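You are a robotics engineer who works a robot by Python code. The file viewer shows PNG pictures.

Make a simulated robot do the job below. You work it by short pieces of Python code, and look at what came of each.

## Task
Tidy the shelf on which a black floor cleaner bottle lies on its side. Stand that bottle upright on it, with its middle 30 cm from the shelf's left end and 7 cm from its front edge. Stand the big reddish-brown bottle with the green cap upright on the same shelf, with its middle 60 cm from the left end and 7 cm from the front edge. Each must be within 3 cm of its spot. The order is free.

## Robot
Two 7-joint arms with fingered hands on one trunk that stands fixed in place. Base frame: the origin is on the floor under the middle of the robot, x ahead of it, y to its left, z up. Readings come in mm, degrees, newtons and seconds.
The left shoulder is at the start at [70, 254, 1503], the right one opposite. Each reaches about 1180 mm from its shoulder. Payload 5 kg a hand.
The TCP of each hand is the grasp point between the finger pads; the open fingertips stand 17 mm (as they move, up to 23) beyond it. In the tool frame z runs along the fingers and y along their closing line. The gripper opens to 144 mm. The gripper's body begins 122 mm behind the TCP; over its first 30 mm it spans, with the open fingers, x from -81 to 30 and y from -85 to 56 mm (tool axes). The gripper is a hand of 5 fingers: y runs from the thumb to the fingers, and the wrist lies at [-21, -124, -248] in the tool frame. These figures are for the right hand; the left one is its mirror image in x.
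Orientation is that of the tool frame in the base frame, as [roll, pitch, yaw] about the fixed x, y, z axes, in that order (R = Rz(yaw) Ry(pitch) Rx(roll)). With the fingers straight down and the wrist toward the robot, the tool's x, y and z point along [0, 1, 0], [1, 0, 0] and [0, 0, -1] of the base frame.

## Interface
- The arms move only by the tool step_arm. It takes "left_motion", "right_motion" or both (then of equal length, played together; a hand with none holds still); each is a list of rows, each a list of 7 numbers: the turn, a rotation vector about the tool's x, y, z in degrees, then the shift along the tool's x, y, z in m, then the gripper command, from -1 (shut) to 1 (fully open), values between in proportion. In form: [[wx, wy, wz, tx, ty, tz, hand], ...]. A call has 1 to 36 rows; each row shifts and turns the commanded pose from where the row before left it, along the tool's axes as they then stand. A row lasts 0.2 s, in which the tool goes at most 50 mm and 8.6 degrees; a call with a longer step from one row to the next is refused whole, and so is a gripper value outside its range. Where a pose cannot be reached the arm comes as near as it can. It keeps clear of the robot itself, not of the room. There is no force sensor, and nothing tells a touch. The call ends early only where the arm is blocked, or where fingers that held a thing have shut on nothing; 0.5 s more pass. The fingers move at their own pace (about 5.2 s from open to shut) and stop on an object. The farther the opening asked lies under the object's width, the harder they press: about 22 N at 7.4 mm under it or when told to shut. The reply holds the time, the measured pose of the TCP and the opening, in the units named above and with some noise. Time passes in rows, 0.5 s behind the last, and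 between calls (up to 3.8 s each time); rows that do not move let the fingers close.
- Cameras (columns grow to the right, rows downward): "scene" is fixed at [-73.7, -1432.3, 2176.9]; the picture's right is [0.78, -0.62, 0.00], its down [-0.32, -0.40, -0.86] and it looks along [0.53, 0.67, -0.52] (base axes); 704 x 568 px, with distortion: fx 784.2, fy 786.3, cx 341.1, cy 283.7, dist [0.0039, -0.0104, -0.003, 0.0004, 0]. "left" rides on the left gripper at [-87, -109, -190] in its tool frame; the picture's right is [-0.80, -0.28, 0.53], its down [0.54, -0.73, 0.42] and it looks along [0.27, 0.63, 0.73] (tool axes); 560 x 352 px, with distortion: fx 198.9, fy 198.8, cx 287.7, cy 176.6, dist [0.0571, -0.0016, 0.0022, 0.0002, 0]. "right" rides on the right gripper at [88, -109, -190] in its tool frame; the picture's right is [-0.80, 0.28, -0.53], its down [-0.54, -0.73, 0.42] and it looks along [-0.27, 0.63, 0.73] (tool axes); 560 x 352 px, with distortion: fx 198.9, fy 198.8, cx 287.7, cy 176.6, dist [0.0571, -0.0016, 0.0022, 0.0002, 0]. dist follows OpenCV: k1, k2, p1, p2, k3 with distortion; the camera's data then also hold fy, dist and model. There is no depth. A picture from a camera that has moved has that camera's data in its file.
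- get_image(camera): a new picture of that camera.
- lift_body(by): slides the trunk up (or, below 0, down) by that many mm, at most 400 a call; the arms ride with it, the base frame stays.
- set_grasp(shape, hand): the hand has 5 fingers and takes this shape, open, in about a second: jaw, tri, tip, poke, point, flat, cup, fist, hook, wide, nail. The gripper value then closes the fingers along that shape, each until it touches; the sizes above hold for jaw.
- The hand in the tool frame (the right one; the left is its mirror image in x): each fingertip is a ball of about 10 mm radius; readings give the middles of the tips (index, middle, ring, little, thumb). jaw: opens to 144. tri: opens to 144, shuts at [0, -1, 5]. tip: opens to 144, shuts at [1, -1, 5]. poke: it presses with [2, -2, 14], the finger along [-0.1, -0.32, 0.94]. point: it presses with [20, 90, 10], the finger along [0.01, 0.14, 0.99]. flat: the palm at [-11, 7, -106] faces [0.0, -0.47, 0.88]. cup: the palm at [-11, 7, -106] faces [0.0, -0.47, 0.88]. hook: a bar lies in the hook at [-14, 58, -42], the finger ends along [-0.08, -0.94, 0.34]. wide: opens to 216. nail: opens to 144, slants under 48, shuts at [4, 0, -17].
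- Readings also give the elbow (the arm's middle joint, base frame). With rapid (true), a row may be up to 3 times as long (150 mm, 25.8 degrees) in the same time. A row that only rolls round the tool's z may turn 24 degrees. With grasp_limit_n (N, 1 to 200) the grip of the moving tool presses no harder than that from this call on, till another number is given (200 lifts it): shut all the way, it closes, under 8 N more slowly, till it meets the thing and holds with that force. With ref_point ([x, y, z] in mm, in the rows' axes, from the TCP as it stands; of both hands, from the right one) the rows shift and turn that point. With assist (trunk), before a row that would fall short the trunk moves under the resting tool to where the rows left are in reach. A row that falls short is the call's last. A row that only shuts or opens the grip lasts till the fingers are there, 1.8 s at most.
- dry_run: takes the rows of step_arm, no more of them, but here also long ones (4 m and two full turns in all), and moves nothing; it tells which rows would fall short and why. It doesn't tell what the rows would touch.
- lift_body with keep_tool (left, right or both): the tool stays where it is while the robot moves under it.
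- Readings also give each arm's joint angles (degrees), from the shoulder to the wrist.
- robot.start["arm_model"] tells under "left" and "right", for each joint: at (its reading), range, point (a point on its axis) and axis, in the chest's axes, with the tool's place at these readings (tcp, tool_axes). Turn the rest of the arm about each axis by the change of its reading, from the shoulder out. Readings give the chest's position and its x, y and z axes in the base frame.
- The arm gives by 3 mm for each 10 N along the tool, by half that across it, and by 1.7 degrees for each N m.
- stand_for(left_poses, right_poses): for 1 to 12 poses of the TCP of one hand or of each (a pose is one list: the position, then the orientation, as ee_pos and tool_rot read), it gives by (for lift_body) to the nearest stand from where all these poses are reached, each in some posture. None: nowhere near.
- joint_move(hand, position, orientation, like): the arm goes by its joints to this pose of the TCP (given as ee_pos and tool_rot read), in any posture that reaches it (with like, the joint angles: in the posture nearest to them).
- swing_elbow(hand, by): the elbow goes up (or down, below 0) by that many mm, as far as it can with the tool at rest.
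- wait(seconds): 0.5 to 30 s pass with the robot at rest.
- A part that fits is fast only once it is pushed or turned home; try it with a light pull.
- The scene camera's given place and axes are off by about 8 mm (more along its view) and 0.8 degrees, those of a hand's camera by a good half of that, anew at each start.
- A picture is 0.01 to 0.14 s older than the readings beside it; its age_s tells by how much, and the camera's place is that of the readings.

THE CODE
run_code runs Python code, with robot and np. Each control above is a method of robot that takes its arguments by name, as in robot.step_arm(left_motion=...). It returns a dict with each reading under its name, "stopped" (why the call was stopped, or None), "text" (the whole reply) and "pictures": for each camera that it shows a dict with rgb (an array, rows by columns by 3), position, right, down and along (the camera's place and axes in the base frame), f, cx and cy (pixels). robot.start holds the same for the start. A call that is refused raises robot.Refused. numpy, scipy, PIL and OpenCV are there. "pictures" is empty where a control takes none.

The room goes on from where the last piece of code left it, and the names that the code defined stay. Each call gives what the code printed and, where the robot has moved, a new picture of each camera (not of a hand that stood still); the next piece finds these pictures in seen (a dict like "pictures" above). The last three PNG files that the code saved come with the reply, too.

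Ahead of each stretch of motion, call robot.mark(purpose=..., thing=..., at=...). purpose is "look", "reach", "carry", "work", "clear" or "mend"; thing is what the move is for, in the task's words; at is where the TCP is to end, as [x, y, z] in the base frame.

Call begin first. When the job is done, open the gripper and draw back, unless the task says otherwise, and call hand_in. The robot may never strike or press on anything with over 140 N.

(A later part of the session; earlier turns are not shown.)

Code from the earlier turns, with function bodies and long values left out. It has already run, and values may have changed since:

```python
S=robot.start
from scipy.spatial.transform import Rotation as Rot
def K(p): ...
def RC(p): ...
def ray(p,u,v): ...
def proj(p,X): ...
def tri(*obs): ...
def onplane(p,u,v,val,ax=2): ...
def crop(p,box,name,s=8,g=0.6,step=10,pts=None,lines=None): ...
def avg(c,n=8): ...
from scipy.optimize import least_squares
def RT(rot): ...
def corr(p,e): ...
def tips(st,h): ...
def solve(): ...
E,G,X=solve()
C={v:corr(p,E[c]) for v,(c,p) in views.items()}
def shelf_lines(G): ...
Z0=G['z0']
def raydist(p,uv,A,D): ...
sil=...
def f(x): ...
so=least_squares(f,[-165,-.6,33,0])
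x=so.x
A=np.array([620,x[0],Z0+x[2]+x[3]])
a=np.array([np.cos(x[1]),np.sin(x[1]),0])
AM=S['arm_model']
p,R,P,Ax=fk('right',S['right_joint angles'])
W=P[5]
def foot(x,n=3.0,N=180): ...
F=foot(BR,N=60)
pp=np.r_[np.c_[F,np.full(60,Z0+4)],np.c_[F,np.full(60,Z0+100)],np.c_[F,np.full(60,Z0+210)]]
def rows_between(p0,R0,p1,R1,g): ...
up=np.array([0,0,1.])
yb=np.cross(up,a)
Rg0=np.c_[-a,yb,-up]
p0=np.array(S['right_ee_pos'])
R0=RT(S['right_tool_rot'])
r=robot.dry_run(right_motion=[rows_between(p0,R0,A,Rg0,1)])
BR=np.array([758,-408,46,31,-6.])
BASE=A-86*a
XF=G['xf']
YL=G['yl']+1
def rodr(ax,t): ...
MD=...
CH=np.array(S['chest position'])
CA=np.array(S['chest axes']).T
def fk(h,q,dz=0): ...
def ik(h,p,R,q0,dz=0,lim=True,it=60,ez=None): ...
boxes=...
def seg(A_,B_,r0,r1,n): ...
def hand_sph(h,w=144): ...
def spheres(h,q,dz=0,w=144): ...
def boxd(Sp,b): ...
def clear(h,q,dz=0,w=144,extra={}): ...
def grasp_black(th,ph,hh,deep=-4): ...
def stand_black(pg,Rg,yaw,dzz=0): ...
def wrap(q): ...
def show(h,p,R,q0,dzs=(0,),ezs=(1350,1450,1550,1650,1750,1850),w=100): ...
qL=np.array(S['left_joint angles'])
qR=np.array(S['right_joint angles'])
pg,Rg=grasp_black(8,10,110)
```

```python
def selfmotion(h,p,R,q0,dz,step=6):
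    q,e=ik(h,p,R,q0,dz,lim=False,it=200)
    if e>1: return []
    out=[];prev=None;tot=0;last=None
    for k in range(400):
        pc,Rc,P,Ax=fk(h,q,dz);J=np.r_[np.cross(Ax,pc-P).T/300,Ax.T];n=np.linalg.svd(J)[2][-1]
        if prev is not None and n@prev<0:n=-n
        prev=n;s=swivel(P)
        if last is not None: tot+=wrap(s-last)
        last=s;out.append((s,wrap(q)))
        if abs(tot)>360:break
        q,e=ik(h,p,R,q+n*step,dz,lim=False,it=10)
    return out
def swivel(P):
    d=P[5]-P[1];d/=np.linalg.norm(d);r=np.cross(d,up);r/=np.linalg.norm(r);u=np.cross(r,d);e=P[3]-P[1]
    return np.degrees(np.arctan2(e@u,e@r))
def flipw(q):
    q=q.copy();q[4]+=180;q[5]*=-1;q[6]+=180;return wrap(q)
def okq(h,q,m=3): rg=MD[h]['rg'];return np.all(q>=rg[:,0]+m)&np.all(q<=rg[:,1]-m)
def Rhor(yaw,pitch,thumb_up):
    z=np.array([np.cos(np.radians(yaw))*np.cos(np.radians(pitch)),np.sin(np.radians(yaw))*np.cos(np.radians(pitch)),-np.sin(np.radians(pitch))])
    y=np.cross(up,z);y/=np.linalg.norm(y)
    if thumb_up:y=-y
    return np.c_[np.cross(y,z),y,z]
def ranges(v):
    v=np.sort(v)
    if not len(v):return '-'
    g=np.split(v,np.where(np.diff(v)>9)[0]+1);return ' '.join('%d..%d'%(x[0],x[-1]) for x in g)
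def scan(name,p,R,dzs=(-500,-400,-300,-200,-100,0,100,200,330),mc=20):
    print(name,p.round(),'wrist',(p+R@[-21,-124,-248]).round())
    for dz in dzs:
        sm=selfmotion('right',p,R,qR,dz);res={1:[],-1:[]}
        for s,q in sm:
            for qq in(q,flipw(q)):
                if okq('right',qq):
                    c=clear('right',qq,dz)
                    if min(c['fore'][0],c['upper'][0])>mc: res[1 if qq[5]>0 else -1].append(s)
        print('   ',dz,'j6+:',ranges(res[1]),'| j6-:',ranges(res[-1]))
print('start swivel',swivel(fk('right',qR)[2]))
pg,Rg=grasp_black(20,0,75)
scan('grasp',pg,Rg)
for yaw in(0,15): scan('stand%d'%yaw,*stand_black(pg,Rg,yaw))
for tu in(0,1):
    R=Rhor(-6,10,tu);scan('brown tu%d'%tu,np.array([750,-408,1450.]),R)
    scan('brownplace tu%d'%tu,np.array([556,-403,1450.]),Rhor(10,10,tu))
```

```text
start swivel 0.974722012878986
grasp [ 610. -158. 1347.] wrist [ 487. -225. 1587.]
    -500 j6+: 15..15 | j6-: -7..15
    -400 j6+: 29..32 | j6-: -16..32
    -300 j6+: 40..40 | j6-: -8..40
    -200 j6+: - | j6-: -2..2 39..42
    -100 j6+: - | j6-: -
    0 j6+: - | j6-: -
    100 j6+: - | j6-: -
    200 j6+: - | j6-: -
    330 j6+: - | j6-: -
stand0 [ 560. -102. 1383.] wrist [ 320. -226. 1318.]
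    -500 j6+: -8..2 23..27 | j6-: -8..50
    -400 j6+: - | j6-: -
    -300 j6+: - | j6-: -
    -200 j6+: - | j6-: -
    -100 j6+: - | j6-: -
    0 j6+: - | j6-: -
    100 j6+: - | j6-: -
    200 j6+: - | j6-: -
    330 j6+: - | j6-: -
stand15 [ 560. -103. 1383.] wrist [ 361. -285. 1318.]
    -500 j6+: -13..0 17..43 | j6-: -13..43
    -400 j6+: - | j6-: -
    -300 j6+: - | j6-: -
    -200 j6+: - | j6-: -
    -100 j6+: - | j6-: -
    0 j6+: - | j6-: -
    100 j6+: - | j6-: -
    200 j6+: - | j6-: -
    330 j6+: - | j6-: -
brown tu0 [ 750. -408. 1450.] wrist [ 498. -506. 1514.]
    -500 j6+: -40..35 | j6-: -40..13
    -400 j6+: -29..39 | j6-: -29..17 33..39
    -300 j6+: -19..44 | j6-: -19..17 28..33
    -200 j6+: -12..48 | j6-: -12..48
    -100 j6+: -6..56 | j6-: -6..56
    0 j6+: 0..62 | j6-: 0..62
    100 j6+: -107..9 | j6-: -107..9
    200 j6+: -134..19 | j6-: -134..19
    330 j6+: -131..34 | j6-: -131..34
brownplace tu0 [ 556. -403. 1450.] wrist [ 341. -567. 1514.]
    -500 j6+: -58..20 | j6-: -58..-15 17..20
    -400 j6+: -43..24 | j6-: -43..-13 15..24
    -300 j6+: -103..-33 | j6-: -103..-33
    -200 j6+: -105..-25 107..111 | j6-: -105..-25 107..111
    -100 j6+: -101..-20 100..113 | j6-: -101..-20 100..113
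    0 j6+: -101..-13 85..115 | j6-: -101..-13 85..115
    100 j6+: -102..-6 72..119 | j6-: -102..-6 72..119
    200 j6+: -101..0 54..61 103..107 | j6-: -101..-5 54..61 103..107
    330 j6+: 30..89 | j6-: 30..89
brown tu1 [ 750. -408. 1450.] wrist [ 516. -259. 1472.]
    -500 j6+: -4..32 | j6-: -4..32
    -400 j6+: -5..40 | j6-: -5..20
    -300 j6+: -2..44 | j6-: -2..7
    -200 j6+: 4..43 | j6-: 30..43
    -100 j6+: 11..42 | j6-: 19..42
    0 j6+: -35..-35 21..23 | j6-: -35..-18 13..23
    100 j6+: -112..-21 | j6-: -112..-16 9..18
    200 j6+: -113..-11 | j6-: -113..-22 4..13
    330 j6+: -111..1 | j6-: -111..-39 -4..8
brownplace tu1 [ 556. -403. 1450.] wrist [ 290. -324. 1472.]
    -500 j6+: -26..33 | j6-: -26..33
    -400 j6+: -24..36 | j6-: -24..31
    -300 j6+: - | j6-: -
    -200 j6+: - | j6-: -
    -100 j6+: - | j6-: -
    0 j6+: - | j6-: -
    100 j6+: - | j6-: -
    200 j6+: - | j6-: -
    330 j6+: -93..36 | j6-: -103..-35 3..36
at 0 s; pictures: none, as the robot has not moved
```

```python
def ikj1(h,p,R,q0,j1,dz=0,it=80):
    q=np.array(q0,float);q[0]=j1
    for k in range(it):
        pc,Rc,P,Ax=fk(h,q,dz)
        e=np.r_[(p-pc)/300,Rot.from_matrix(R@Rc.T).as_rotvec()];J=np.r_[np.cross(Ax,pc-P).T/300,Ax.T][:,1:]
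        if np.linalg.norm(e)<1e-4:break
        dq=np.degrees(J.T@np.linalg.solve(J@J.T+1e-4*np.eye(6),e));q[1:]+=dq*min(1,12/abs(dq).max())
    return q,np.linalg.norm(e)*300
def cs(c): return ' '.join('%s:%d/%s'%(k[0],*v) for k,v in c.items())
qg=np.array([-41,122,64,125,-76,47,-174.])
for th,ph in((10,0),(20,0),(30,0),(10,12),(20,12),(30,12),(20,22),(20,-10),(30,-10)):
    pg,Rg=grasp_black(th,ph,85);print(th,ph,'wrist',(pg+Rg@[-21,-124,-248]).round())
    for dz in(0,-150,-300,-450):
        for j1 in(-64,-35):
            q,e=ikj1('right',pg,Rg,qg,j1,dz)
            if e<1: print('   ',dz,q.round().astype(int),fk('right',q,dz)[2][3].round().astype(int),cs(clear('right',q,dz,100)))
```

```text
10 0 wrist [ 531. -254. 1595.]
    0 [ -64  122   73  127  -94   52 -167] [ 326 -636 1613] h:14/shelf w:30/top f:-23/tag u:105/lip
    0 [ -35  135   37  127  -83   28 -168] [ 294 -574 1768] h:14/shelf w:30/top f:-40/tag u:132/lip
    -150 [ -64  124   92  119  -80   68 -172] [ 336 -624 1481] h:14/shelf w:32/top f:2/tag u:158/shelf
    -150 [ -35  129   57  119  -67   50 -178] [ 272 -602 1601] h:14/shelf w:34/top f:-17/tag u:161/lip
    -300 [ -64  132  109  105  -75   85 -175] [ 372 -582 1360] h:14/shelf w:32/top f:23/tag u:56/shelf
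    -300 [ -35  132   71  105  -58   66 -183] [ 277 -583 1471] h:14/shelf w:35/top f:3/tag u:196/shelf
    -450 [ -64  146  129   85  -80  106 -177] [ 428 -493 1249] h:14/shelf w:33/top f:-27/shelf u:-1/shelf
    -450 [ -35  140   82   85  -54   82 -187] [ 296 -532 1360] h:14/shelf w:36/top f:22/tag u:129/shelf
20 0 wrist [ 495. -230. 1587.]
    0 [ -64  123   74  132 -107   55 -160] [ 332 -631 1616] h:12/shelf w:32/lip f:-7/tag u:98/lip
    0 [ -35  136   39  132 -106   33 -150] [ 297 -569 1772] h:12/shelf w:30/lip f:-14/tag u:132/lip
    -150 [ -64  125   94  124  -90   70 -169] [ 339 -621 1483] h:12/shelf w:34/lip f:15/tag u:158/shelf
    -150 [ -35  129   59  124  -81   51 -171] [ 271 -601 1602] h:12/shelf w:34/top f:5/tag u:161/lip
    -300 [ -64  132  111  110  -83   87 -174] [ 374 -580 1362] h:12/shelf w:35/top f:35/tag u:56/shelf
    -300 [ -35  132   74  110  -68   66 -179] [ 274 -585 1471] h:12/shelf w:37/lip f:22/tag u:197/shelf
    -450 [ -64  146  129   91  -87  106 -180] [ 428 -493 1249] h:12/shelf w:37/lip f:-22/shelf u:-1/shelf
    -450 [ -35  139   85   91  -63   81 -186] [ 292 -537 1358] h:12/shelf w:39/lip f:41/tag u:132/shelf
30 0 wrist [ 461. -207. 1572.]
    0 [ -64  125   73  137 -120   60 -153] [ 343 -622 1621] h:11/shelf w:43/lip f:16/tag u:87/lip
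    0 [ -35  138   39  137 -124   39 -136] [ 304 -553 1783] h:11/shelf w:42/lip f:14/tag u:128/lip
    -150 [ -64  126   94  130 -100   73 -166] [ 344 -616 1486] h:11/shelf w:45/lip f:41/tag u:156/shelf
    -150 [ -35  130   61  130  -94   54 -163] [ 273 -597 1606] h:11/shelf w:44/lip f:32/tag u:158/lip
    -300 [ -64  133  112  116  -91   88 -174] [ 375 -578 1363] h:11/shelf w:46/lip f:55/shelf u:55/shelf
    -300 [ -35  131   76  116  -79   67 -176] [ 273 -585 1471] h:11/shelf w:47/lip f:54/tag u:199/shelf
    -450 [ -64  146  130   97  -93  107 -182] [ 427 -494 1249] h:11/shelf w:49/lip f:-15/shelf u:-1/shelf
    -450 [ -35  138   88   97  -72   81 -185] [ 289 -542 1356] h:11/shelf w:50/lip f:64/lip u:135/shelf
10 12 wrist [ 508. -299. 1564.]
    0 [ -64  115   70  131  -98   39 -168] [ 282 -668 1590] h:5/shelf w:25/tag f:12/tag u:155/lip
    0 [ -35  127   34  131  -95   19 -163] [ 267 -620 1727] h:5/shelf w:24/tag f:-9/tag u:152/lip
    -150 [ -64  117   90  124  -81   55 -175] [ 291 -659 1458] h:5/shelf w:26/tag f:25/tag u:175/shelf
    -150 [ -35  121   56  124  -71   39 -180] [ 243 -642 1559] h:5/shelf w:28/tag f:16/tag u:203/lip
    -300 [ -64  124  108  111  -73   71 -176] [ 331 -624 1339] h:5/shelf w:27/tag f:25/tag u:90/shelf
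    -300 [ -35  125   71  111  -59   55 -184] [ 251 -623 1435] h:5/shelf w:28/tag f:25/tag u:198/shelf
    -450 [ -64  138  125   92  -76   91 -178] [ 394 -550 1230] h:5/shelf w:27/tag f:-4/shelf u:37/shelf
    -450 [ -35  133   82   92  -53   70 -187] [ 274 -578 1329] h:5/shelf w:28/tag f:25/tag u:146/shelf
20 12 wrist [ 477. -278. 1558.]
    0 [ -64  115   70  135 -114   42 -160] [ 286 -666 1591] h:6/shelf w:24/tag f:27/tag u:151/lip
    0 [ -35  127   35  135 -123   24 -142] [ 269 -617 1730] h:6/shelf w:25/tag f:10/tag u:151/lip
    -150 [ -64  117   91  129  -92   56 -171] [ 293 -658 1459] h:6/shelf w:24/tag f:37/tag u:175/shelf
    -150 [ -35  121   58  129  -86   41 -172] [ 242 -642 1559] h:6/shelf w:25/tag f:30/tag u:204/lip
    -300 [ -64  125  109  116  -81   72 -176] [ 332 -624 1340] h:6/shelf w:25/tag f:40/tag u:90/shelf
    -300 [ -35  124   73  116  -70   55 -181] [ 249 -625 1434] h:6/shelf w:26/tag f:40/tag u:200/shelf
    -450 [ -64  138  127   97  -82   91 -180] [ 394 -550 1231] h:6/shelf w:26/tag f:3/shelf u:36/shelf
    -450 [ -35  132   85   97  -62   70 -187] [ 270 -582 1327] h:6/shelf w:27/tag f:40/tag u:149/shelf
30 12 wrist [ 446. -258. 1545.]
    0 [ -64  117   69  140 -129   47 -154] [ 294 -661 1595] h:7/shelf w:49/tag f:49/tag u:142/lip
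    0 [ -35  130   34  140 -143   31 -129] [ 277 -605 1741] h:7/shelf w:57/tag f:33/tag u:144/lip
    -150 [ -64  118   92  134 -103   58 -168] [ 296 -656 1461] h:7/shelf w:47/tag f:62/tag u:174/shelf
    -150 [ -35  121   59  134 -100   43 -164] [ 243 -640 1562] h:7/shelf w:47/tag f:58/tag u:202/lip
    -300 [ -64  125  110  121  -90   73 -176] [ 332 -623 1341] h:7/shelf w:46/tag f:70/tag u:89/shelf
    -300 [ -35  124   75  121  -80   56 -178] [ 247 -626 1433] h:7/shelf w:47/tag f:67/tag u:201/shelf
    -450 [ -64  138  127  103  -88   91 -183] [ 392 -551 1230] h:7/shelf w:47/tag f:11/shelf u:37/shelf
    -450 [ -35  131   87  103  -71   69 -187] [ 267 -585 1325] h:7/shelf w:47/tag f:70/tag u:152/shelf
20 22 wrist [ 466. -314. 1526.]
    0 [ -64  110   65  137 -121   29 -160] [ 249 -687 1571] h:-2/shelf w:42/tag f:59/tag u:193/lip
    0 [ -35  121   30  137 -146   16 -127] [ 247 -647 1696] h:-2/shelf w:37/tag f:41/tag u:172/lip
    -150 [ -64  111   88  132  -93   43 -174] [ 254 -681 1438] h:-2/shelf w:47/tag f:60/tag u:197/shelf
    -150 [ -35  115   55  132  -89   31 -174] [ 218 -669 1522] h:-2/shelf w:47/tag f:60/tag u:242/lip
    -300 [ -64  118  106  120  -80   59 -179] [ 294 -654 1320] h:-2/shelf w:49/tag f:60/tag u:125/shelf
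    -300 [ -35  118   72  120  -70   45 -184] [ 227 -653 1401] h:-2/shelf w:51/tag f:60/tag u:207/shelf
    -450 [ -64  131  123  102  -78   78 -182] [ 359 -593 1212] h:-2/shelf w:50/tag f:24/shelf u:75/shelf
    -450 [ -35  126   84  102  -61   59 -189] [ 251 -614 1299] h:-2/shelf w:54/tag f:60/tag u:167/shelf
20 -10 wrist [ 515. -189. 1604.]
    0 [ -64  130   75  128 -102   66 -159] [ 369 -596 1635] h:3/shelf w:16/top f:-35/tag u:57/lip
    0 [ -35  143   40  128  -94   39 -154] [ 318 -519 1804] h:3/shelf w:16/top f:-23/lip u:124/lip
    -150 [ -64  131   95  120  -89   81 -167] [ 374 -586 1501] h:3/shelf w:18/top f:4/tag u:141/lip
    -150 [ -35  136   60  120  -76   59 -170] [ 293 -560 1634] h:3/shelf w:18/top f:-10/tag u:130/lip
    -300 [ -64  139  111  105  -84   98 -173] [ 404 -541 1377] h:3/shelf w:19/top f:27/top u:37/shelf
    -300 [ -35  138   74  105  -67   75 -179] [ 294 -546 1498] h:3/shelf w:20/top f:15/tag u:184/tag
    -450 [ -64  153  131   85  -91  118 -180] [ 449 -445 1260] h:3/shelf w:20/top f:-42/shelf u:-26/shelf
    -450 [ -35  145   84   85  -64   90 -186] [ 308 -497 1380] h:3/shelf w:22/top f:27/top u:124/shelf
30 -10 wrist [ 479. -165. 1587.]
    0 [ -64  132   75  133 -114   71 -153] [ 380 -584 1641] h:3/shelf w:28/lip f:-13/tag u:45/lip
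    0 [ -35  146   41  133 -111   45 -141] [ 325 -501 1814] h:3/shelf w:28/lip f:2/lip u:123/lip
    -150 [ -64  133   95  125  -98   84 -164] [ 380 -578 1504] h:3/shelf w:29/lip f:23/tag u:135/lip
    -150 [ -35  137   61  125  -89   62 -163] [ 295 -554 1639] h:3/shelf w:29/lip f:18/tag u:127/lip
    -300 [ -64  139  112  111  -92   99 -172] [ 406 -537 1378] h:3/shelf w:30/lip f:36/shelf u:36/shelf
    -300 [ -35  138   76  111  -77   76 -175] [ 293 -546 1499] h:3/shelf w:31/lip f:43/tag u:185/tag
    -450 [ -64  153  131   92  -98  118 -182] [ 449 -447 1260] h:3/shelf w:32/lip f:-36/shelf u:-25/shelf
    -450 [ -35  144   87   92  -73   90 -185] [ 305 -502 1378] h:3/shelf w:33/lip f:45/lip u:126/shelf
at 0 s; pictures: none, as the robot has not moved
```

```python
def grasp_black(th,ph,hh,d0=4):
    R=rodr(a,np.radians(ph))@rodr(yb,np.radians(-th))@Rg0
    dn=rodr(a,np.radians(ph))@(-up)
    return BASE+hh*a-d0*dn,R
def stand_black(pg,Rg,psi,dzz=0):
    R1=rodr(yb,-np.pi/2);z=(R1@Rg)[:,2]
    Rr=rodr(up,np.radians(psi)-np.arctan2(z[1],z[0]))@R1
    T=np.array([XF+70,YL-300,Z0+dzz]);return T+Rr@(pg-BASE),Rr@Rg
qg=np.array([-50,120,50,135,-114,35,-150.])
for th,ph in((15,14),(20,14),(24,14),(28,12)):
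    pg,Rg=grasp_black(th,ph,83);print(th,ph,'wrist',(pg+Rg@[-21,-124,-248]).round())
    for dz in(0,80,130):
        for j1 in(-64,-40,-20):
            q,e=ikj1('right',pg,Rg,qg,j1,dz)
            if e<1: print('   ',dz,q.round().astype(int),fk('right',q,dz)[2][3].round().astype(int),cs(clear('right',q,dz,90)))
pg,Rg=grasp_black(20,14,83)
qs=np.array([-60,120,30,135,-60,-50,50.])
for psi in(0,10,18):
    ps,Rs_=stand_black(pg,Rg,psi);print('stand',psi,(ps+Rs_@[-21,-124,-248]).round())
    for dz in(0,80,130,200):
        for j1 in(-64,-40):
            q,e=ikj1('right',ps,Rs_,qs,j1,dz)
            if e<1: print('   ',dz,q.round().astype(int),flipw(q)[4:].round(),fk('right',q,dz)[2][3].round().astype(int),cs(clear('right',q,dz,66)))
```

```text
15 14 wrist [ 481. -289. 1555.]
    0 [ -64  114   69  135 -113   39 -157] [ 278 -671 1587] h:4/shelf w:22/tag f:28/tag u:160/lip
    0 [ -40  122   41  135 -118   26 -145] [ 267 -641 1690] h:4/shelf w:21/tag f:15/tag u:152/lip
    0 [ -20  159    6  135 -236   20   -9] [ 256 -422 1901] h:4/shelf w:30/tag f:-4/tag u:192/bags
    80 [ -64  116   56  135 -131   32 -144] [ 293 -663 1666] h:4/shelf w:21/tag f:16/tag u:126/lip
    80 [ -40  132   26  135 -163   20 -101] [ 307 -593 1811] h:4/shelf w:28/tag f:-6/tag u:137/lip
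    130 [ -64  119   48  134 -147   29 -131] [ 311 -652 1721] h:4/shelf w:22/tag f:3/tag u:108/lip
    130 [ -40  149   12  134 -210   27  -48] [ 361 -489 1921] h:4/shelf w:40/tag f:-23/tag u:87/bags
20 14 wrist [ 464. -276. 1550.]
    0 [ -64  115   69  137 -122   42 -151] [ 282 -668 1589] h:4/shelf w:30/tag f:38/tag u:155/lip
    0 [ -40  123   41  137 -129   30 -136] [ 271 -637 1695] h:4/shelf w:32/tag f:26/tag u:148/lip
    0 [ -20  158    8  137 -216   21  -31] [ 255 -427 1899] h:4/shelf w:43/tag f:12/tag u:193/bags
    80 [ -64  117   56  138 -141   37 -138] [ 299 -659 1669] h:4/shelf w:31/tag f:26/tag u:120/lip
    80 [ -40  134   25  138 -169   26  -97] [ 315 -582 1819] h:4/shelf w:44/tag f:4/tag u:134/bags
    130 [ -64  121   47  137 -156   34 -125] [ 319 -646 1724] h:4/shelf w:34/tag f:14/tag u:100/lip
    130 [ -40  154   11  137 -206   35  -52] [ 371 -459 1933] h:4/shelf w:52/tag f:-11/tag u:77/bags
24 14 wrist [ 451. -266. 1545.]
    0 [ -64  116   69  139 -128   45 -147] [ 287 -665 1591] h:5/shelf w:42/tag f:48/tag u:150/lip
    0 [ -40  124   41  139 -137   34 -130] [ 275 -631 1700] h:5/shelf w:46/tag f:35/tag u:143/lip
    0 [ -20  160    8  139 -207   26  -41] [ 257 -415 1903] h:5/shelf w:55/tag f:27/tag u:192/bags
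    80 [ -64  118   55  139 -148   41 -133] [ 306 -655 1672] h:5/shelf w:45/tag f:34/tag u:113/lip
    80 [ -40  137   24  139 -174   32  -94] [ 323 -569 1828] h:5/shelf w:61/tag f:12/tag u:126/bags
    130 [ -64  122   46  138 -162   39 -121] [ 328 -640 1728] h:5/shelf w:49/tag f:20/tag u:92/lip
    130 [ -40  159    9  138 -205   42  -51] [ 383 -418 1945] h:5/shelf w:60/tag f:-3/tag u:66/bags
28 12 wrist [ 442. -250. 1545.]
    0 [ -64  118   69  141 -132   50 -145] [ 300 -656 1598] h:7/shelf w:56/tag f:50/tag u:135/lip
    0 [ -40  127   41  141 -140   38 -128] [ 286 -618 1713] h:7/shelf w:62/tag f:37/tag u:133/lip
    0 [ -20  161   10  141 -197   28  -51] [ 258 -401 1908] h:7/shelf w:67/tag f:40/tag u:190/bags
    80 [ -64  121   55  141 -150   46 -132] [ 320 -644 1679] h:7/shelf w:60/tag f:34/tag u:98/lip
    80 [ -40  140   25  141 -172   37  -95] [ 334 -547 1842] h:7/shelf w:77/lip f:15/tag u:114/bags
    130 [ -64  125   46  140 -164   45 -121] [ 343 -627 1735] h:7/shelf w:65/tag f:19/tag u:78/lip
    130 [ -40  163    9  140 -200   46  -55] [ 389 -386 1954] h:7/shelf w:68/tag f:1/tag u:59/bags
stand 0 [ 320. -226. 1328.]
    0 [-64 151  20 150 -57 -98  33] [ 123.   98. -147.] [ 460 -476 1653] h:27/tag0 w:111/shelf f:-31/lip u:-31/lip
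stand 10 [ 345. -267. 1328.]
    0 [-64 134  23 147 -70 -75  37] [ 110.   75. -143.] [ 387 -586 1618] h:29/tag0 w:83/shelf f:48/lip u:48/lip
stand 18 [ 370. -295. 1328.]
    0 [-64 124  26 144 -82 -60  47] [  98.   60. -133.] [ 334 -637 1593] h:27/shelf w:55/shelf f:77/shelf u:107/lip
at 0 s; pictures: none, as the robot has not moved
```

```python
def flips(q):
    q=q.copy();q[0]+=180;q[1]=180-q[1];q[2]+=180;return wrap(q)
def scan(name,p,R,dzs=(-500,-400,0,100,200,320),mc=20,w=100):
    print(name,p.round(),'wrist',(p+R@[-21,-124,-248]).round())
    for dz in dzs:
        q0,e=ik('right',p,R,[80,50,-60,120,30,-40,20],dz,it=100)
        sm=selfmotion('right',p,R,q0,dz);res={'A':[],'B':[]};ex=None
        for s,q in sm:
            for qq in(q,flipw(q),flips(q),flips(flipw(q))):
                if qq[5]<0 and okq('right',qq):
                    c=clear('right',qq,dz,w)
                    if min(c['fore'][0],c['upper'][0])>mc:
                        res['A' if qq[1]<90 else 'B'].append(s)
                        if qq[1]<90 and(ex is None or abs(s+20)<abs(ex[0]+20)): ex=(round(s),qq.round().astype(int),fk('right',qq,dz)[2][3].round().astype(int))
        print('   ',dz,'A:',ranges(res['A']),'| B:',ranges(res['B']),*(ex or ()))
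pg,Rg=grasp_black(18,13,85)
scan('grasp',pg,Rg)
for psi in(0,12):
    ps,Rs_=stand_black(pg,Rg,psi);scan('stand%d'%psi,ps,Rs_)
scan('back',ps-[85,15,0],Rs_)
scan('brown',np.array([750,-408,1450.]),Rhor(-6,10,0))
scan('brownplace',np.array([556,-403,1450.]),Rhor(-6,10,0))
scan('brownback',np.array([450,-403,1450.]),Rhor(-6,10,0))
```

```text
grasp [ 619. -165. 1347.] wrist [ 474. -279. 1555.]
    -500 A: -21..21 | B: -21..30 -21 [127  42 -65  90 104 -87   1] [ 358 -548 1236]
    -400 A: -23..21 | B: -20..38 -21 [117  48 -62 105  99 -83   6] [ 363 -586 1270]
    0 A: -56..17 | B: 9..17 -21 [ 60  59 -46 136  63 -67  11] [ 312 -645 1390]
    100 A: -96..11 | B: - -21 [ 45  59 -45 136  52 -61   8] [ 276 -644 1431]
    200 A: -111..5 | B: - -19 [ 34  58 -48 133  41 -53   7] [ 244 -641 1491]
    320 A: -111..1 | B: - -21 [ 22  54 -48 125  31 -43   3] [ 205 -619 1554]
stand0 [ 560. -102. 1395.] wrist [ 318. -226. 1338.]
    -500 A: -101..19 | B: -11..49 -20 [108  50 -48 134  50 -60 -33] [ 372 -598 1122]
    -400 A: - | B: -
    0 A: - | B: -
    100 A: - | B: -
    200 A: -78..28 | B: - -21 [ 11  54 -64 131 -92 -36  20] [ 145 -618 1410]
    320 A: -115..-66 -52..27 | B: - -20 [   9   49  -68  115 -111  -42   37] [ 140 -589 1496]
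stand12 [ 560. -103. 1395.] wrist [ 349. -275. 1338.]
    -500 A: -114..10 | B: -15..45 -20 [110  59 -55 131  61 -38 -39] [ 316 -643 1112]
    -400 A: - | B: -
    0 A: - | B: -
    100 A: -108..29 | B: - -21 [  4  58 -42 139 -93 -15  33] [ 118 -642 1336]
    200 A: -63..-42 -32..35 | B: - -21 [   0   54  -46  128 -127  -21   60] [  99 -622 1408]
    320 A: -113..-47 -28..37 | B: - -20 [   1   49  -53  113 -143  -32   72] [ 100 -593 1495]
back [ 475. -118. 1395.] wrist [ 264. -290. 1338.]
    -500 A: -102..-2 | B: -22..40 -21 [123  66 -59 138  67 -39 -32] [ 246 -672 1135]
    -400 A: - | B: -
    0 A: - | B: -
    100 A: - | B: -
    200 A: -77..-38 -25..33 | B: -17..-13 -20 [ -19   55  -35  135 -142  -22   67] [   6 -628 1422]
    320 A: -105..-44 -21..42 | B: -21..-17 -19 [ -16   50  -43  119 -155  -33   75] [  10 -599 1506]
brown [ 750. -408. 1450.] wrist [ 498. -506. 1514.]
    -500 A: -43..-1 118..153 163..163 | B: -40..13 -20 [144  61 -95  85 114 -51 -82] [ 227 -650 1208]
    -400 A: -46..-2 | B: -28..16 34..38 -19 [137  70 -94  98 108 -45 -78] [ 209 -683 1244]
    0 A: -79..1 | B: 0..61 -22 [ 13  72   0 123  77 -28 -80] [ 139 -703 1369]
    100 A: -107..9 | B: 8..58 -19 [  2  69  -1 122  75 -20 -87] [ 115 -692 1431]
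    200 A: -134..20 | B: 22..51 -19 [  -3   63   -5  118   81  -15 -103] [  98 -673 1485]
    320 A: -129..33 | B: - -20 [  -4   56  -11  109  111  -11 -143] [  88 -641 1552]
brownplace [ 556. -403. 1450.] wrist [ 304. -501. 1514.]
    -500 A: -100..-38 | B: -59..0 -39 [163  72 -99 104 114 -61 -68] [ 129 -693 1167]
    -400 A: -101..-36 | B: -45..4 -37 [ 167   82 -107  117  110  -56  -66] [ 106 -716 1194]
    0 A: - | B: -
    100 A: - | B: -
    200 A: -116..0 54..54 | B: -2..86 -19 [ -45   49   32  139   91  -20 -119] [-110 -623 1472]
    320 A: -109..19 39..39 | B: 31..81 -20 [ -41   43   18  129  111  -19 -152] [-121 -583 1545]
brownback [ 450. -403. 1450.] wrist [ 198. -501. 1514.]
    -500 A: -107..-60 | B: -77..-16 -61 [164  76 -88 109 115 -71 -62] [ 111 -704 1141]
    -400 A: -107..-58 | B: -62..-10 -58 [167  87 -94 122 113 -67 -60] [  89 -723 1158]
    0 A: - | B: -
    100 A: - | B: -
    200 A: - | B: -
    320 A: -92..-13 0..0 63..71 | B: 39..91 -20 [ -53   27   29  135  115  -32 -162] [-234 -482 1547]
at 0 s; pictures: none, as the robot has not moved
```

```python
body={'body':([-200,-190,300],[190,190,1950])}
def sweep(q0,q1,dz=0,n=21,pr=False,w=144):
    m=1e9;p0=fk('right',q0,dz)[0];p1=fk('right',q1,dz)[0];dev=0;low=1e9;ym=-1e9
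    for t in np.linspace(0,1,n):
        q=q0+(q1-q0)*t;p,R,P,_=fk('right',q,dz);sp=spheres('right',q,dz,w)
        al=np.vstack(list(sp.values()));c=min((boxd(al,b),k) for k,b in boxes.items());cb=boxd(sp['hand'],body['body'])
        u=(p1-p0)/np.linalg.norm(p1-p0);s=np.clip((p-p0)@u,0,np.linalg.norm(p1-p0));dev=max(dev,np.linalg.norm(p-p0-s*u));low=min(low,p[2]);ym=max(ym,(sp['hand'][:,1]+sp['hand'][:,3]).max())
        m=min(m,c[0],cb)
        if pr: print('%.2f'%t,p.round(),'wr',P[5].round(),'el',P[3].round(),int(c[0]),c[1],int(cb),'xmax',int((al[:,0]+al[:,3]).max()))
    return m,dev,min(p0[2],p1[2])-low,ym
qA=np.array([60,59,-46,136,63,-67,11.])
for off in([-45,10,65],[-90,60,65],[-150,130,60],[-150,130,0]):
    for ez in(1300,1400,1480):
        q1,e=ik('right',pg+off,Rg,qA,0,ez=ez);print(off,ez,round(e,1),q1.round(),np.round(sweep(qR,q1)))
q1,e=ik('right',pg+[-45,10,65],Rg,qA,0,ez=1400);sweep(qR,q1,pr=True)
```

```text
[-45, 10, 65] 1300 0.0 [ 51.  41. -21. 140.  65. -94.   8.] [-123.  359.    0.  -64.]
[-45, 10, 65] 1400 0.0 [ 63.  56. -39. 140.  70. -78.  15.] [-101.  339.    0.  -64.]
[-45, 10, 65] 1480 0.0 [ 80.  63. -59. 140.  72. -66.  19.] [-82. 323.   0. -64.]
[-90, 60, 65] 1300 13.0 [  55.   35.  -26.  144.   62. -101.   17.] [-113.  354.    0.  -18.]
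[-90, 60, 65] 1400 14.6 [ 67.  49. -42. 144.  66. -85.  25.] [-88. 340.  -0. -19.]
[-90, 60, 65] 1480 15.8 [ 82.  56. -58. 144.  67. -74.  30.] [-80. 327.   0. -20.]
[-150, 130, 60] 1300 55.1 [  59.   22.  -35.  144.   55. -113.   28.] [-118.  353.    0.   50.]
[-150, 130, 60] 1400 61.5 [ 72.  35. -48. 144.  60. -98.  38.] [-103.  348.    0.   45.]
[-150, 130, 60] 1480 66.8 [ 84.  42. -60. 144.  62. -87.  44.] [-93. 341.   0.  43.]
[-150, 130, 0] 1300 85.0 [  57.   33.  -46.  144.   48. -100.   31.] [-91. 324.   0.  37.]
[-150, 130, 0] 1400 92.7 [ 71.  42. -60. 144.  50. -88.  41.] [-73. 320.   0.  32.]
[-150, 130, 0] 1480 99.0 [ 85.  46. -73. 144.  51. -80.  48.] [-67. 314.   0.  31.]
0.00 [ 387. -333. 1549.] wr [ 262. -354. 1796.] el [  -3. -680. 1689.] 18 tag 78 xmax 490
0.05 [ 384. -278. 1551.] wr [ 268. -368. 1788.] el [   5. -690. 1668.] 30 tag 83 xmax 488
0.10 [ 378. -227. 1570.] wr [ 276. -380. 1779.] el [  14. -699. 1646.] 44 tag 96 xmax 483
0.15 [ 372. -185. 1603.] wr [ 283. -390. 1769.] el [  25. -707. 1625.] 46 lip 89 xmax 478
0.20 [ 368. -155. 1646.] wr [ 292. -398. 1759.] el [  37. -713. 1605.] 35 lip 87 xmax 475
0.25 [ 369. -140. 1695.] wr [ 301. -405. 1748.] el [  50. -718. 1584.] 21 lip 92 xmax 473
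0.30 [ 377. -139. 1744.] wr [ 310. -409. 1737.] el [  65. -722. 1565.] 18 lip 106 xmax 476
0.35 [ 394. -150. 1789.] wr [ 320. -411. 1726.] el [  80. -724. 1546.] 17 lip 131 xmax 482
0.40 [ 418. -171. 1824.] wr [ 330. -412. 1715.] el [  97. -725. 1528.] 28 lip 157 xmax 493
0.45 [ 450. -197. 1846.] wr [ 341. -410. 1704.] el [ 114. -724. 1510.] 14 bags 167 xmax 509
0.50 [ 489. -223. 1853.] wr [ 351. -406. 1694.] el [ 133. -723. 1494.] -15 bags 183 xmax 539
0.55 [ 530. -247. 1844.] wr [ 362. -400. 1684.] el [ 152. -719. 1479.] -48 bags 205 xmax 572
0.60 [ 571. -263. 1820.] wr [ 372. -393. 1674.] el [ 171. -715. 1465.] -82 bags 230 xmax 606
0.65 [ 608. -271. 1783.] wr [ 382. -383. 1666.] el [ 192. -709. 1452.] -101 bags 232 xmax 639
0.70 [ 638. -270. 1735.] wr [ 391. -371. 1657.] el [ 212. -701. 1441.] -92 bags 230 xmax 667
0.75 [ 658. -259. 1680.] wr [ 400. -358. 1650.] el [ 233. -693. 1431.] -64 bags 229 xmax 687
0.80 [ 666. -240. 1622.] wr [ 408. -343. 1643.] el [ 254. -683. 1422.] -37 top 226 xmax 702
0.85 [ 661. -218. 1563.] wr [ 415. -327. 1636.] el [ 275. -672. 1414.] -11 top 223 xmax 711
0.90 [ 642. -194. 1506.] wr [ 421. -309. 1630.] el [ 296. -659. 1408.] 8 tag 201 xmax 708
0.95 [ 613. -172. 1456.] wr [ 426. -290. 1625.] el [ 317. -646. 1403.] 4 tag 179 xmax 693
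1.00 [ 574. -155. 1412.] wr [ 430. -270. 1621.] el [ 338. -631. 1400.] 12 tag 162 xmax 670
at 0 s; pictures: none, as the robot has not moved
```

```python
from scipy.optimize import minimize
import time
pg,Rg=grasp_black(15,12,85);ppre=pg+np.array([-45,10,65.])
HS={w:hand_sph('right',w) for w in(144,110)}
BL=np.array([b[0] for b in boxes.values()]);BH=np.array([b[1] for b in boxes.values()])
def fast(q,dz=0,w=110):
    p,R,P,Ax=fk('right',q,dz);H=HS[w].copy();H[:,:3]=H[:,:3]@R.T+p
    al=np.vstack([H,seg(P[5]-Ax[5]*30,P[5]+Ax[5]*30,45,45,2),seg(P[5],P[4],48,62,6),seg(P[4],P[3],62,75,3)])
    d=np.maximum(BL[:,None]-al[None,:,:3],al[None,:,:3]-BH[:,None]);c=(np.linalg.norm(np.maximum(d,0),axis=2)+np.minimum(d.max(2),0)-al[:,3]).min()
    v=H[:,:3]-BASE;s=np.clip(v@a,0,200);cb=(np.linalg.norm(v-s[:,None]*a,axis=1)-34-H[:,3]).min()
    return p,R,min(c,cb,boxd(H,body['body']))
def cost(q1,q0,want):
    o=[fast(q0+(q1-q0)*t) for t in np.linspace(0,1,16)];Pp=np.array([x[0] for x in o]);c=min(x[2] for x in o[1:])
    L=np.linalg.norm(np.diff(Pp,axis=0),axis=1).sum()+np.linalg.norm(Pp[-1]-ppre)
    ang=np.degrees(Rot.from_matrix(o[-1][1].T@Rg).magnitude())
    return L+2.5*ang+25*max(0,want-c)
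bd=[(-60,100),(100,144),(-60,90),(115,142),(20,110),(-60,-14),(-60,90)]
t0=time.time();best=[]
for x0 in([-20,135,20,138,60,-15,40],[-5,140,10,140,80,-15,20],[-35,130,40,140,60,-30,20]):
    so=minimize(cost,x0,args=(qR,35),method='Powell',bounds=bd,options=dict(maxfev=900,xtol=.3))
    print(so.x.round(),round(so.fun),np.round(sweep(qR,so.x,w=110)),round(time.time()-t0));best.append((so.fun,so.x))
q1=min(best,key=lambda b:b[0])[1];sweep(qR,q1,pr=True,w=110);print(np.degrees(Rot.from_matrix(fk('right',q1)[1].T@Rg).magnitude()))
```

```text
[ 39. 120.  17. 140.  61. -14.  57.] 1119 [ 24. 153.   0. -41.] 3
[ -5. 143.  11. 142.  70. -14.  90.] 1317 [  8. 198.  -0. -37.] 6
[ 22. 130.  41. 136.  77. -29.  45.] 1677 [ 16. 146.   0.  10.] 8
0.00 [ 387. -333. 1549.] wr [ 262. -354. 1796.] el [  -3. -680. 1689.] 24 tag 78 xmax 481
0.05 [ 378. -290. 1554.] wr [ 260. -354. 1798.] el [  -5. -679. 1690.] 35 tag 78 xmax 472
0.10 [ 368. -250. 1567.] wr [ 258. -354. 1800.] el [  -8. -678. 1692.] 49 tag 82 xmax 464
0.15 [ 359. -213. 1586.] wr [ 256. -353. 1802.] el [ -10. -677. 1693.] 65 lip 92 xmax 455
0.20 [ 352. -180. 1609.] wr [ 254. -353. 1804.] el [ -12. -676. 1694.] 70 lip 90 xmax 445
0.25 [ 347. -152. 1637.] wr [ 252. -353. 1806.] el [ -15. -675. 1695.] 76 lip 87 xmax 434
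0.30 [ 344. -131. 1668.] wr [ 250. -352. 1808.] el [ -17. -674. 1696.] 81 lip 89 xmax 424
0.35 [ 344. -115. 1700.] wr [ 248. -352. 1810.] el [ -20. -673. 1697.] 85 lip 85 xmax 414
0.40 [ 347. -105. 1732.] wr [ 246. -351. 1812.] el [ -22. -672. 1698.] 91 lip 68 xmax 403
0.45 [ 353. -100. 1761.] wr [ 244. -351. 1814.] el [ -25. -671. 1700.] 97 lip 54 xmax 396
0.50 [ 361. -100. 1788.] wr [ 242. -351. 1816.] el [ -27. -670. 1701.] 100 lip 46 xmax 396
0.55 [ 371. -105. 1811.] wr [ 240. -350. 1818.] el [ -29. -669. 1702.] 106 lip 42 xmax 397
0.60 [ 382. -112. 1830.] wr [ 238. -350. 1820.] el [ -32. -668. 1702.] 114 lip 43 xmax 404
0.65 [ 394. -121. 1844.] wr [ 236. -349. 1822.] el [ -34. -667. 1703.] 99 bags 48 xmax 424
0.70 [ 406. -132. 1853.] wr [ 234. -349. 1823.] el [ -37. -665. 1704.] 82 bags 57 xmax 442
0.75 [ 416. -143. 1858.] wr [ 232. -348. 1825.] el [ -40. -664. 1705.] 68 bags 69 xmax 455
0.80 [ 426. -153. 1860.] wr [ 230. -348. 1827.] el [ -42. -663. 1706.] 58 bags 78 xmax 465
0.85 [ 434. -163. 1858.] wr [ 228. -348. 1829.] el [ -45. -662. 1707.] 53 bags 84 xmax 470
0.90 [ 440. -172. 1854.] wr [ 225. -347. 1831.] el [ -47. -661. 1708.] 52 bags 80 xmax 471
0.95 [ 445. -180. 1848.] wr [ 223. -347. 1833.] el [ -50. -660. 1708.] 52 bags 56 xmax 471
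1.00 [ 449. -186. 1841.] wr [ 221. -346. 1834.] el [ -52. -658. 1709.] 35 bags 37 xmax 488
52.84163157334243
at 0 s; pictures: none, as the robot has not moved
```

```python
from scipy.spatial.transform import Slerp
def slerp(R0,R1,t): return R0@Rot.from_rotvec(Rot.from_matrix(R0.T@R1).as_rotvec()*t).as_matrix()
for th,ph,psi in((12,10,15),):
  pg,Rg=grasp_black(th,ph,85);ps,Rs_=stand_black(pg,Rg,psi,10)
  for dz in(-300,-400,-550):
    print('th',th,'dz',dz)
    for j1 in(-64,-50,-35,-20,-10):
        q=np.array([j1,132,70,105,-60,60,175.]);s=''
        for t in np.linspace(0,1,6):
            q,e=ikj1('right',pg+(ps-pg)*t+up*25*np.sin(np.pi*t),slerp(Rg,Rs_,t),q,j1,dz)
            c=clear('right',q,dz,66);s+='|%d %d (%d %d %d) c%d%s'%(q[1],q[3],q[4],q[5],q[6],min(c[k][0] for k in('wrist','fore','upper')),'' if e<1 else '!')
        print('  j1',j1,s)
```

```text
th 12 dz -300
  j1 -64 |125 111 (-76 74 186) c22|123 119 (-86 69 181) c30|120 128 (-95 61 175) c78|116 136 (-107 51 169) c124|111 142 (-124 38 166) c134|107 146 (-150 24 169) c97
  j1 -50 |124 111 (-70 65 183) c22|122 119 (-81 60 180) c30|118 128 (-92 54 176) c78|115 136 (-107 44 172) c130|111 142 (-127 33 171) c134|107 146 (-159 22 180) c93
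  j1 -35 |125 111 (-62 57 179) c23|122 119 (-75 52 178) c30|119 128 (-89 46 176) c78|115 136 (-107 38 175) c131|111 142 (-132 29 179) c132|109 146 (-171 20 194) c89
  j1 -20 |130 111 (-51 47 172) c19|125 119 (-68 43 174) c31|121 128 (-86 37 175) c78|117 136 (-108 30 179) c131|114 142 (-140 24 190) c128|112 146 (-188 20 213) c84
  j1 -10 |137 111 (-36 40 161) c16|130 119 (-59 35 168) c32|125 128 (-82 30 174) c78|121 136 (-110 24 184) c132|118 142 (-151 20 203) c124|117 146 (-203 22 231) c83
th 12 dz -400
  j1 -64 |134 99 (-76 86 185) c18|132 107 (-84 81 177) c30|129 116 (-91 72 169) c59|124 124 (-98 60 161) c84|118 132 (-107 45 154) c107|112 137 (-121 28 148) c105
  j1 -50 |130 99 (-67 76 181) c22|128 107 (-76 70 175) c30|125 116 (-85 62 169) c78|120 124 (-95 52 163) c125|116 132 (-107 38 157) c132|111 137 (-126 23 155) c103
  j1 -35 |130 99 (-58 67 176) c23|127 107 (-69 61 172) c31|124 116 (-79 53 168) c79|119 124 (-91 43 163) c130|115 132 (-108 31 161) c138|112 137 (-134 19 166) c99
  j1 -20 |134 99 (-45 58 168) c24|129 107 (-59 52 167) c32|125 116 (-72 44 165) c79|121 124 (-88 35 163) c130|117 132 (-109 24 166) c136|114 137 (-149 14 184) c92
  j1 -10 |140 99 (-31 51 158) c23|133 107 (-49 45 160) c34|128 116 (-65 37 161) c79|123 124 (-84 29 163) c130|119 132 (-112 19 172) c134|117 137 (-169 12 207) c85
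th 12 dz -550
  j1 -64 |154 76 (-93 112 179) c-53|153 85 (-97 105 170) c-30|149 94 (-98 95 160) c-3|141 104 (-98 80 151) c26|133 113 (-98 62 141) c63|125 120 (-99 42 128) c85
  j1 -50 |144 76 (-72 94 177) c13|142 85 (-79 88 169) c32|138 94 (-84 78 161) c59|133 104 (-88 66 152) c83|127 113 (-92 50 142) c104|121 120 (-96 33 131) c101
  j1 -35 |141 76 (-56 82 171) c24|138 85 (-65 75 165) c32|134 94 (-72 66 158) c80|129 104 (-79 54 150) c130|124 113 (-86 40 142) c131|119 120 (-93 24 132) c106
  j1 -20 |144 76 (-38 73 162) c25|139 85 (-50 65 158) c34|134 94 (-60 56 153) c81|129 104 (-69 44 147) c132|124 113 (-79 31 140) c143|120 120 (-89 16 133) c106
  j1 -10 |150 76 (-21 67 152) c26|143 85 (-37 58 151) c37|137 94 (-50 49 147) c82|131 104 (-61 38 142) c132|126 113 (-72 25 137) c143|122 120 (-86 10 132) c106
at 0 s; pictures: none, as the robot has not moved
```

```python
from scipy.interpolate import PchipInterpolator, CubicSpline
def gv(w): return float(np.clip(w/72-1,-1,1))
def sample(fun,dp=42,da=8.0,N=400):
    ts=np.linspace(0,1,N);o=[fun(t) for t in ts]
    dps=dp if callable(dp) else (lambda t:dp)
    c=[0]+[max(np.linalg.norm(o[i+1][0]-o[i][0])/dps(ts[i]),np.degrees(Rot.from_matrix(o[i][1].T@o[i+1][1]).magnitude())/da) for i in range(N-1)]
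    c=np.cumsum(c);n=int(np.ceil(c[-1]));return [fun(t) for t in np.interp(np.linspace(0,c[-1],n+1)[1:],c,ts)]
def torows(p,R,path):
    rows=[]
    for p1,R1,w in path: rows.append([float(v) for v in rows_between(p,R,p1,R1,gv(w))]);p,R=p1,R1
    return rows
def keys(kf,ts=None):
    ts=np.linspace(0,1,len(kf)) if ts is None else np.array(ts)
    Pp=PchipInterpolator(ts,np.array([k[0] for k in kf],float));Rb=kf[0][1]
    Rv=PchipInterpolator(ts,np.array([Rot.from_matrix(Rb.T@k[1]).as_rotvec() for k in kf]))
    return lambda t:(Pp(t),Rb@Rot.from_rotvec(Rv(t)).as_matrix(),float(np.interp(t,ts,[k[2] for k in kf])))
def iklim(h,p,R,q0,dz,it=40):
    q=np.array(q0,float);rg=MD[h]['rg']
    for k in range(it):
        pc,Rc,P,Ax=fk(h,q,dz);e=np.r_[(p-pc)/300,Rot.from_matrix(R@Rc.T).as_rotvec()];J=np.r_[np.cross(Ax,pc-P).T/300,Ax.T]
        if np.linalg.norm(e)<1e-4:break
        for _ in range(3):
            dq=np.degrees(J.T@np.linalg.solve(J@J.T+1e-3*np.eye(6),e))
            blk=((q>=rg[:,1]-1)&(dq>0))|((q<=rg[:,0]+1)&(dq<0))
            if not blk.any():break
            J[:,blk]=0
        q=np.clip(q+dq*min(1,4/abs(dq).max()),rg[:,0]+1,rg[:,1]-1)
    return q,np.linalg.norm(e)*300
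def cyl(Sp,B,d,L,r):
    v=Sp[:,:3]-B;s=v@d;rad=np.linalg.norm(v-s[:,None]*d,axis=1)-r;ax=np.maximum(-s,s-L)
    return int((np.hypot(np.maximum(rad,0),np.maximum(ax,0))+np.minimum(np.maximum(rad,ax),0)-Sp[:,3]).min())
def sim(h,q,path,dz,ev=3,obj=()):
    for i,(p,R,w) in enumerate(path):
        q,e=iklim(h,p,R,q,dz)
        if i%ev==ev-1 or i==len(path)-1 or e>1:
            al=np.vstack(list(spheres(h,q,dz,w).values()))
            print(i+1,p.round().astype(int),q.round().astype(int),fk(h,q,dz)[2][3].round().astype(int),cs(clear(h,q,dz,w)),[cyl(al,*o) for o in obj],'SHORT %.0f'%e if e>1 else '')
    return q
DZ=-450
q={'left':qL,'right':qR}
for h in q:
    p,R=fk(h,q[h])[:2]
    for dz in np.linspace(0,DZ,19)[1:]:
        q[h],e=iklim(h,p,R,q[h],dz)
        if dz%150==0: print(h,dz,q[h].round(),fk(h,q[h],dz)[2][3].round(),cs(clear(h,q[h],dz)))
UL=np.array([21,124,248.]);UL/=np.linalg.norm(UL)
def reach_fun(p0,R0,pg,Rg):
    u0,u1=R0@UL,Rg@UL;ax=np.cross(u0,u1);sw=np.arcsin(np.linalg.norm(ax));ax/=np.linalg.norm(ax)
    rho=Rot.from_matrix((rodr(ax,sw)@R0).T@Rg).as_rotvec()@UL;rho=rho-np.sign(rho)*2*np.pi;print('roll',np.degrees(rho))
    Pp=PchipInterpolator([0,.35,.65,.86,1],np.array([p0,[400,-280,1485],[440,-215,1450],[495,-155,1418],pg-88*a+45*up]))
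    return lambda t:(Pp(t),rodr(ax,sw*t)@R0@rodr(UL,rho*min(1,t/.9)),float(np.interp(t,[0,.25,1],[144,112,112])))
pg,Rg=grasp_black(14,11,85)
OBl=(BASE,a,200,33.3);TB=np.array([XF+70,YL-300,Z0]);OBs=(TB,up,200,33.3);OR=(np.array([758,-408,Z0]),up,268,33)
path1=sample(reach_fun(p0,R0,pg,Rg),dp=25,da=8.4);print('reach',len(path1))
qq=sim('right',q['right'],path1,DZ,obj=[OBl])
print('down');qq=sim('right',qq,sample(keys([path1[-1],(pg,Rg,96)]),dp=20),DZ,1,[OBl])
def carry_fun(pg,Rg,BASE,a,psi,gap=12,T=TB):
    yb=np.cross(up,a);z=(rodr(yb,-np.pi/2)@Rg)[:,2];dy=np.radians(psi)-np.arctan2(z[1],z[0])
    M0=BASE+85*a
    def f(t):
        s=np.clip((t-.06)/.94,0,1);al=s*np.pi/2;Rr=rodr(up,dy*s)@rodr(yb,-al)
        M=M0+(T-M0)*s;M[2]=Z0+85*np.sin(al)+(BASE[2]-Z0)*np.cos(al)+gap*min(1,t/.1)
        return M+Rr@(pg-M0),Rr@Rg,60
    return f
path2=sample(carry_fun(pg,Rg,BASE,a,14),dp=15,da=6);print('carry');qq=sim('right',qq,path2,DZ,2)
ps,Rs_=stand_black(pg,Rg,14);Rb=Rhor(-6,8,0);pb=np.array([750,-407,1452.])
path3=sample(keys([(ps,Rs_,112),(ps+[-80,-20,15],Rhor(14,-5,0),112),(np.array([490,-260,1440.]),Rhor(8,6,0),112),(np.array([590,-380,1452.]),Rb,112),(pb-90*Rhor(-6,0,0)[:,2],Rb,112),(pb,Rb,112)]),dp=30)
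print('to brown');qq=sim('right',qq,path3,DZ,2,[OBs,OR])
Rb2=Rhor(0,8,0)
print('carry brown');qq=sim('right',qq,sample(keys([(pb,Rb,60),(np.array([556,-402,1452.]),Rb2,60),(np.array([440,-402,1452.]),Rb2,144)])),DZ,2)
```

```text
left -150.0 [ 141.   23.  -77.  114.  109. -101.   95.] [ 347.  400. 1702.] h:50/lip w:152/lip f:56/sign u:56/sign
left -300.0 [ 148.   19.  -75.   93.  112. -110.   81.] [ 310.  368. 1590.] h:50/lip w:152/lip f:94/sign u:94/sign
left -450.0 [ 160.   10.  -84.   63.  115. -114.   61.] [ 230.  299. 1491.] h:50/lip w:154/lip f:150/sign u:175/sign
right -150.0 [  26.  125.   29.  123.  -53.   83. -137.] [ -25. -628. 1621.] h:18/tag w:184/tag f:192/tag u:342/shelf
right -300.0 [  20.  136.   36.  100.  -45.   91. -147.] [ -19. -566. 1542.] h:18/tag w:187/tag f:192/tag u:347/shelf
right -450.0 [   8.  146.   47.   71.  -46.  105. -156.] [  39. -497. 1453.] h:18/tag w:189/tag f:192/tag u:361/shelf
roll 306.09622545521614
reach 39
3 [ 388 -324 1533] [  11  146   43   74  -44  106 -132] [  23 -499 1450] h:37/tag w:183/tag f:187/tag u:368/shelf [247] 
6 [ 390 -314 1519] [  13  146   40   78  -42  107 -107] [  10 -500 1448] h:60/tag w:177/tag f:182/tag u:373/shelf [247] 
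9 [ 393 -302 1506] [ 15 146  37  81 -38 108 -81] [   0 -501 1445] h:90/tag w:170/tag f:177/tag u:377/shelf [242] 
12 [ 397 -290 1494] [ 16 146  36  84 -32 109 -55] [  -6 -502 1444] h:71/tag w:163/tag f:173/tag u:379/shelf [225] 
15 [ 401 -277 1483] [ 16 146  35  86 -25 108 -28] [ -10 -502 1443] h:74/tag w:157/tag f:169/tag u:381/shelf [209] 
18 [ 408 -263 1474] [ 16 146  35  88 -19 104  -2] [ -10 -502 1443] h:89/tag w:148/tag f:162/tag u:381/shelf [194] 
21 [ 417 -248 1466] [ 16 146  35  89 -14  99  24] [  -6 -502 1444] h:107/tag w:138/tag f:153/tag u:379/shelf [166] 
24 [ 429 -231 1458] [ 14 146  35  91 -11  91  49] [   1 -502 1445] h:111/tag w:125/tag f:142/tag u:376/shelf [137] 
27 [ 441 -213 1449] [ 13 146  36  92 -10  83  73] [  10 -501 1447] h:110/shelf w:112/tag f:130/tag u:373/shelf [108] 
30 [ 458 -193 1439] [ 11 146  38  93 -11  75  98] [  24 -501 1449] h:94/lip w:96/tag f:115/lip u:368/shelf [79] 
33 [ 478 -171 1427] [  8 146  40  94 -15  68 124] [  43 -500 1452] h:79/lip w:79/tag f:97/lip u:359/shelf [52] 
36 [ 500 -150 1415] [  5 146  42  95 -21  63 152] [  65 -499 1453] h:78/lip w:62/tag f:79/lip u:348/shelf [33] 
39 [ 545 -116 1392] [ -2 146  46  96 -27  57 163] [ 113 -498 1452] h:50/shelf w:43/lip f:54/lip u:317/shelf [25] 
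down
1 [ 560 -126 1383] [ -3 145  46  96 -27  57 162] [ 121 -503 1448] h:41/shelf w:30/tag f:51/lip u:310/shelf [20] 
2 [ 575 -135 1374] [ -4 145  45  95 -28  56 161] [ 129 -507 1444] h:32/shelf w:22/tag f:43/tag u:304/shelf [17] 
3 [ 589 -145 1365] [ -6 144  44  95 -29  55 160] [ 138 -512 1440] h:24/shelf w:18/tag f:35/tag u:297/shelf [14] 
4 [ 604 -155 1356] [ -7 143  44  95 -29  55 158] [ 146 -516 1436] h:15/shelf w:20/tag f:30/tag u:289/shelf [13] 
5 [ 619 -164 1347] [ -8 143  44  94 -30  54 157] [ 155 -520 1431] h:6/shelf w:28/tag f:30/tag u:281/shelf [13] 
carry
2 [ 613 -159 1371] [ -7 143  45  95 -32  53 153] [ 143 -517 1436] h:34/shelf w:15/tag f:30/tag u:292/shelf [] 
4 [ 606 -151 1385] [ -4 142  46  99 -37  49 149] [ 125 -523 1435] h:49/shelf w:32/tag f:56/tag u:306/shelf [] 
6 [ 599 -143 1396] [ -2 141  47 104 -42  43 145] [ 108 -534 1429] h:62/shelf w:59/tag f:85/tag u:319/shelf [] 
8 [ 592 -136 1406] [  1 138  47 109 -48  36 142] [  93 -548 1419] h:74/shelf w:89/tag f:115/tag u:330/shelf [] 
10 [ 584 -128 1412] [  3 136  46 115 -55  28 139] [  79 -565 1406] h:82/shelf w:118/tag f:144/tag u:340/shelf [] 
12 [ 577 -121 1414] [  6 134  42 121 -65  18 139] [  63 -577 1394] h:86/shelf w:148/tag f:174/tag u:350/shelf [] 
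14 [ 570 -114 1414] [ 15 139  28 126 -77  -2 145] [  11 -550 1413] h:79/shelf w:152/shelf f:152/shelf u:375/shelf [] 
16 [ 564 -107 1410] [ 18 146  18 131 -65 -23 125] [ -18 -510 1436] h:54/shelf w:121/shelf f:121/shelf u:382/tag0 [] 
17 [ 560 -103 1407] [ 17 146  16 133 -63 -30 117] [ -10 -511 1437] h:40/shelf w:101/shelf f:105/shelf u:381/shelf [] 
to brown
2 [ 503 -109 1401] [ 26 140  17 137 -68 -19 127] [ -56 -548 1396] h:69/tag0 w:162/shelf f:166/shelf u:382/tag0 [33, 286] 
4 [ 481 -150 1418] [ 10 115  48 132 -64  20 121] [  61 -672 1270] h:89/tag0 w:205/shelf f:210/shelf u:357/shelf [44, 275] 
6 [ 485 -207 1431] [  8 110  52 126 -55  33 113] [  68 -687 1239] h:100/tag0 w:211/tag f:228/shelf u:352/shelf [44, 243] 
8 [ 491 -264 1441] [  9 107  52 121 -53  41 110] [  68 -696 1218] h:109/shelf w:200/tag f:219/tag u:355/shelf [73, 218] 
10 [ 517 -315 1446] [ 10 107  50 118 -57  45 110] [  68 -698 1213] h:115/shelf w:187/tag f:202/tag u:356/shelf [105, 186] 
12 [ 557 -357 1450] [  9 108  47 114 -61  46 111] [  71 -694 1222] h:90/tag w:165/tag f:177/tag u:352/shelf [128, 152] 
14 [ 607 -386 1452] [  5 110  46 109 -61  43 107] [  83 -688 1236] h:78/tag w:137/tag f:142/tag u:338/shelf [152, 111] 
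16 [ 663 -398 1452] [ -2 113  47 103 -58  39 100] [ 106 -678 1257] h:66/shelf w:113/tag f:110/tag u:314/shelf [175, 61] 
18 [ 721 -405 1452] [-10 117  49  97 -53  36  94] [ 136 -664 1277] h:56/shelf w:89/tag f:92/tag u:282/shelf [203, 25] 
19 [ 750 -407 1452] [-14 119  50  93 -51  35  90] [ 155 -655 1286] h:56/shelf w:82/tag f:91/tag u:264/shelf [215, 21] 
carry brown
2 [ 673 -404 1452] [ -6 112  50 100 -52  40  93] [ 117 -680 1249] h:61/shelf w:112/tag f:111/tag u:303/shelf [] 
4 [ 595 -402 1452] [  2 106  50 106 -53  47  97] [  91 -699 1208] h:80/tag w:157/tag f:156/tag u:334/shelf [] 
6 [ 518 -402 1452] [ 10 101  52 111 -56  55 103] [  74 -711 1171] h:97/tag w:209/tag f:215/tag u:358/shelf [] 
8 [ 440 -402 1452] [ 17  97  55 115 -56  63 110] [  67 -718 1141] h:117/tag w:272/tag f:281/tag u:374/shelf []
at 0 s; pictures: none, as the robot has not moved
```

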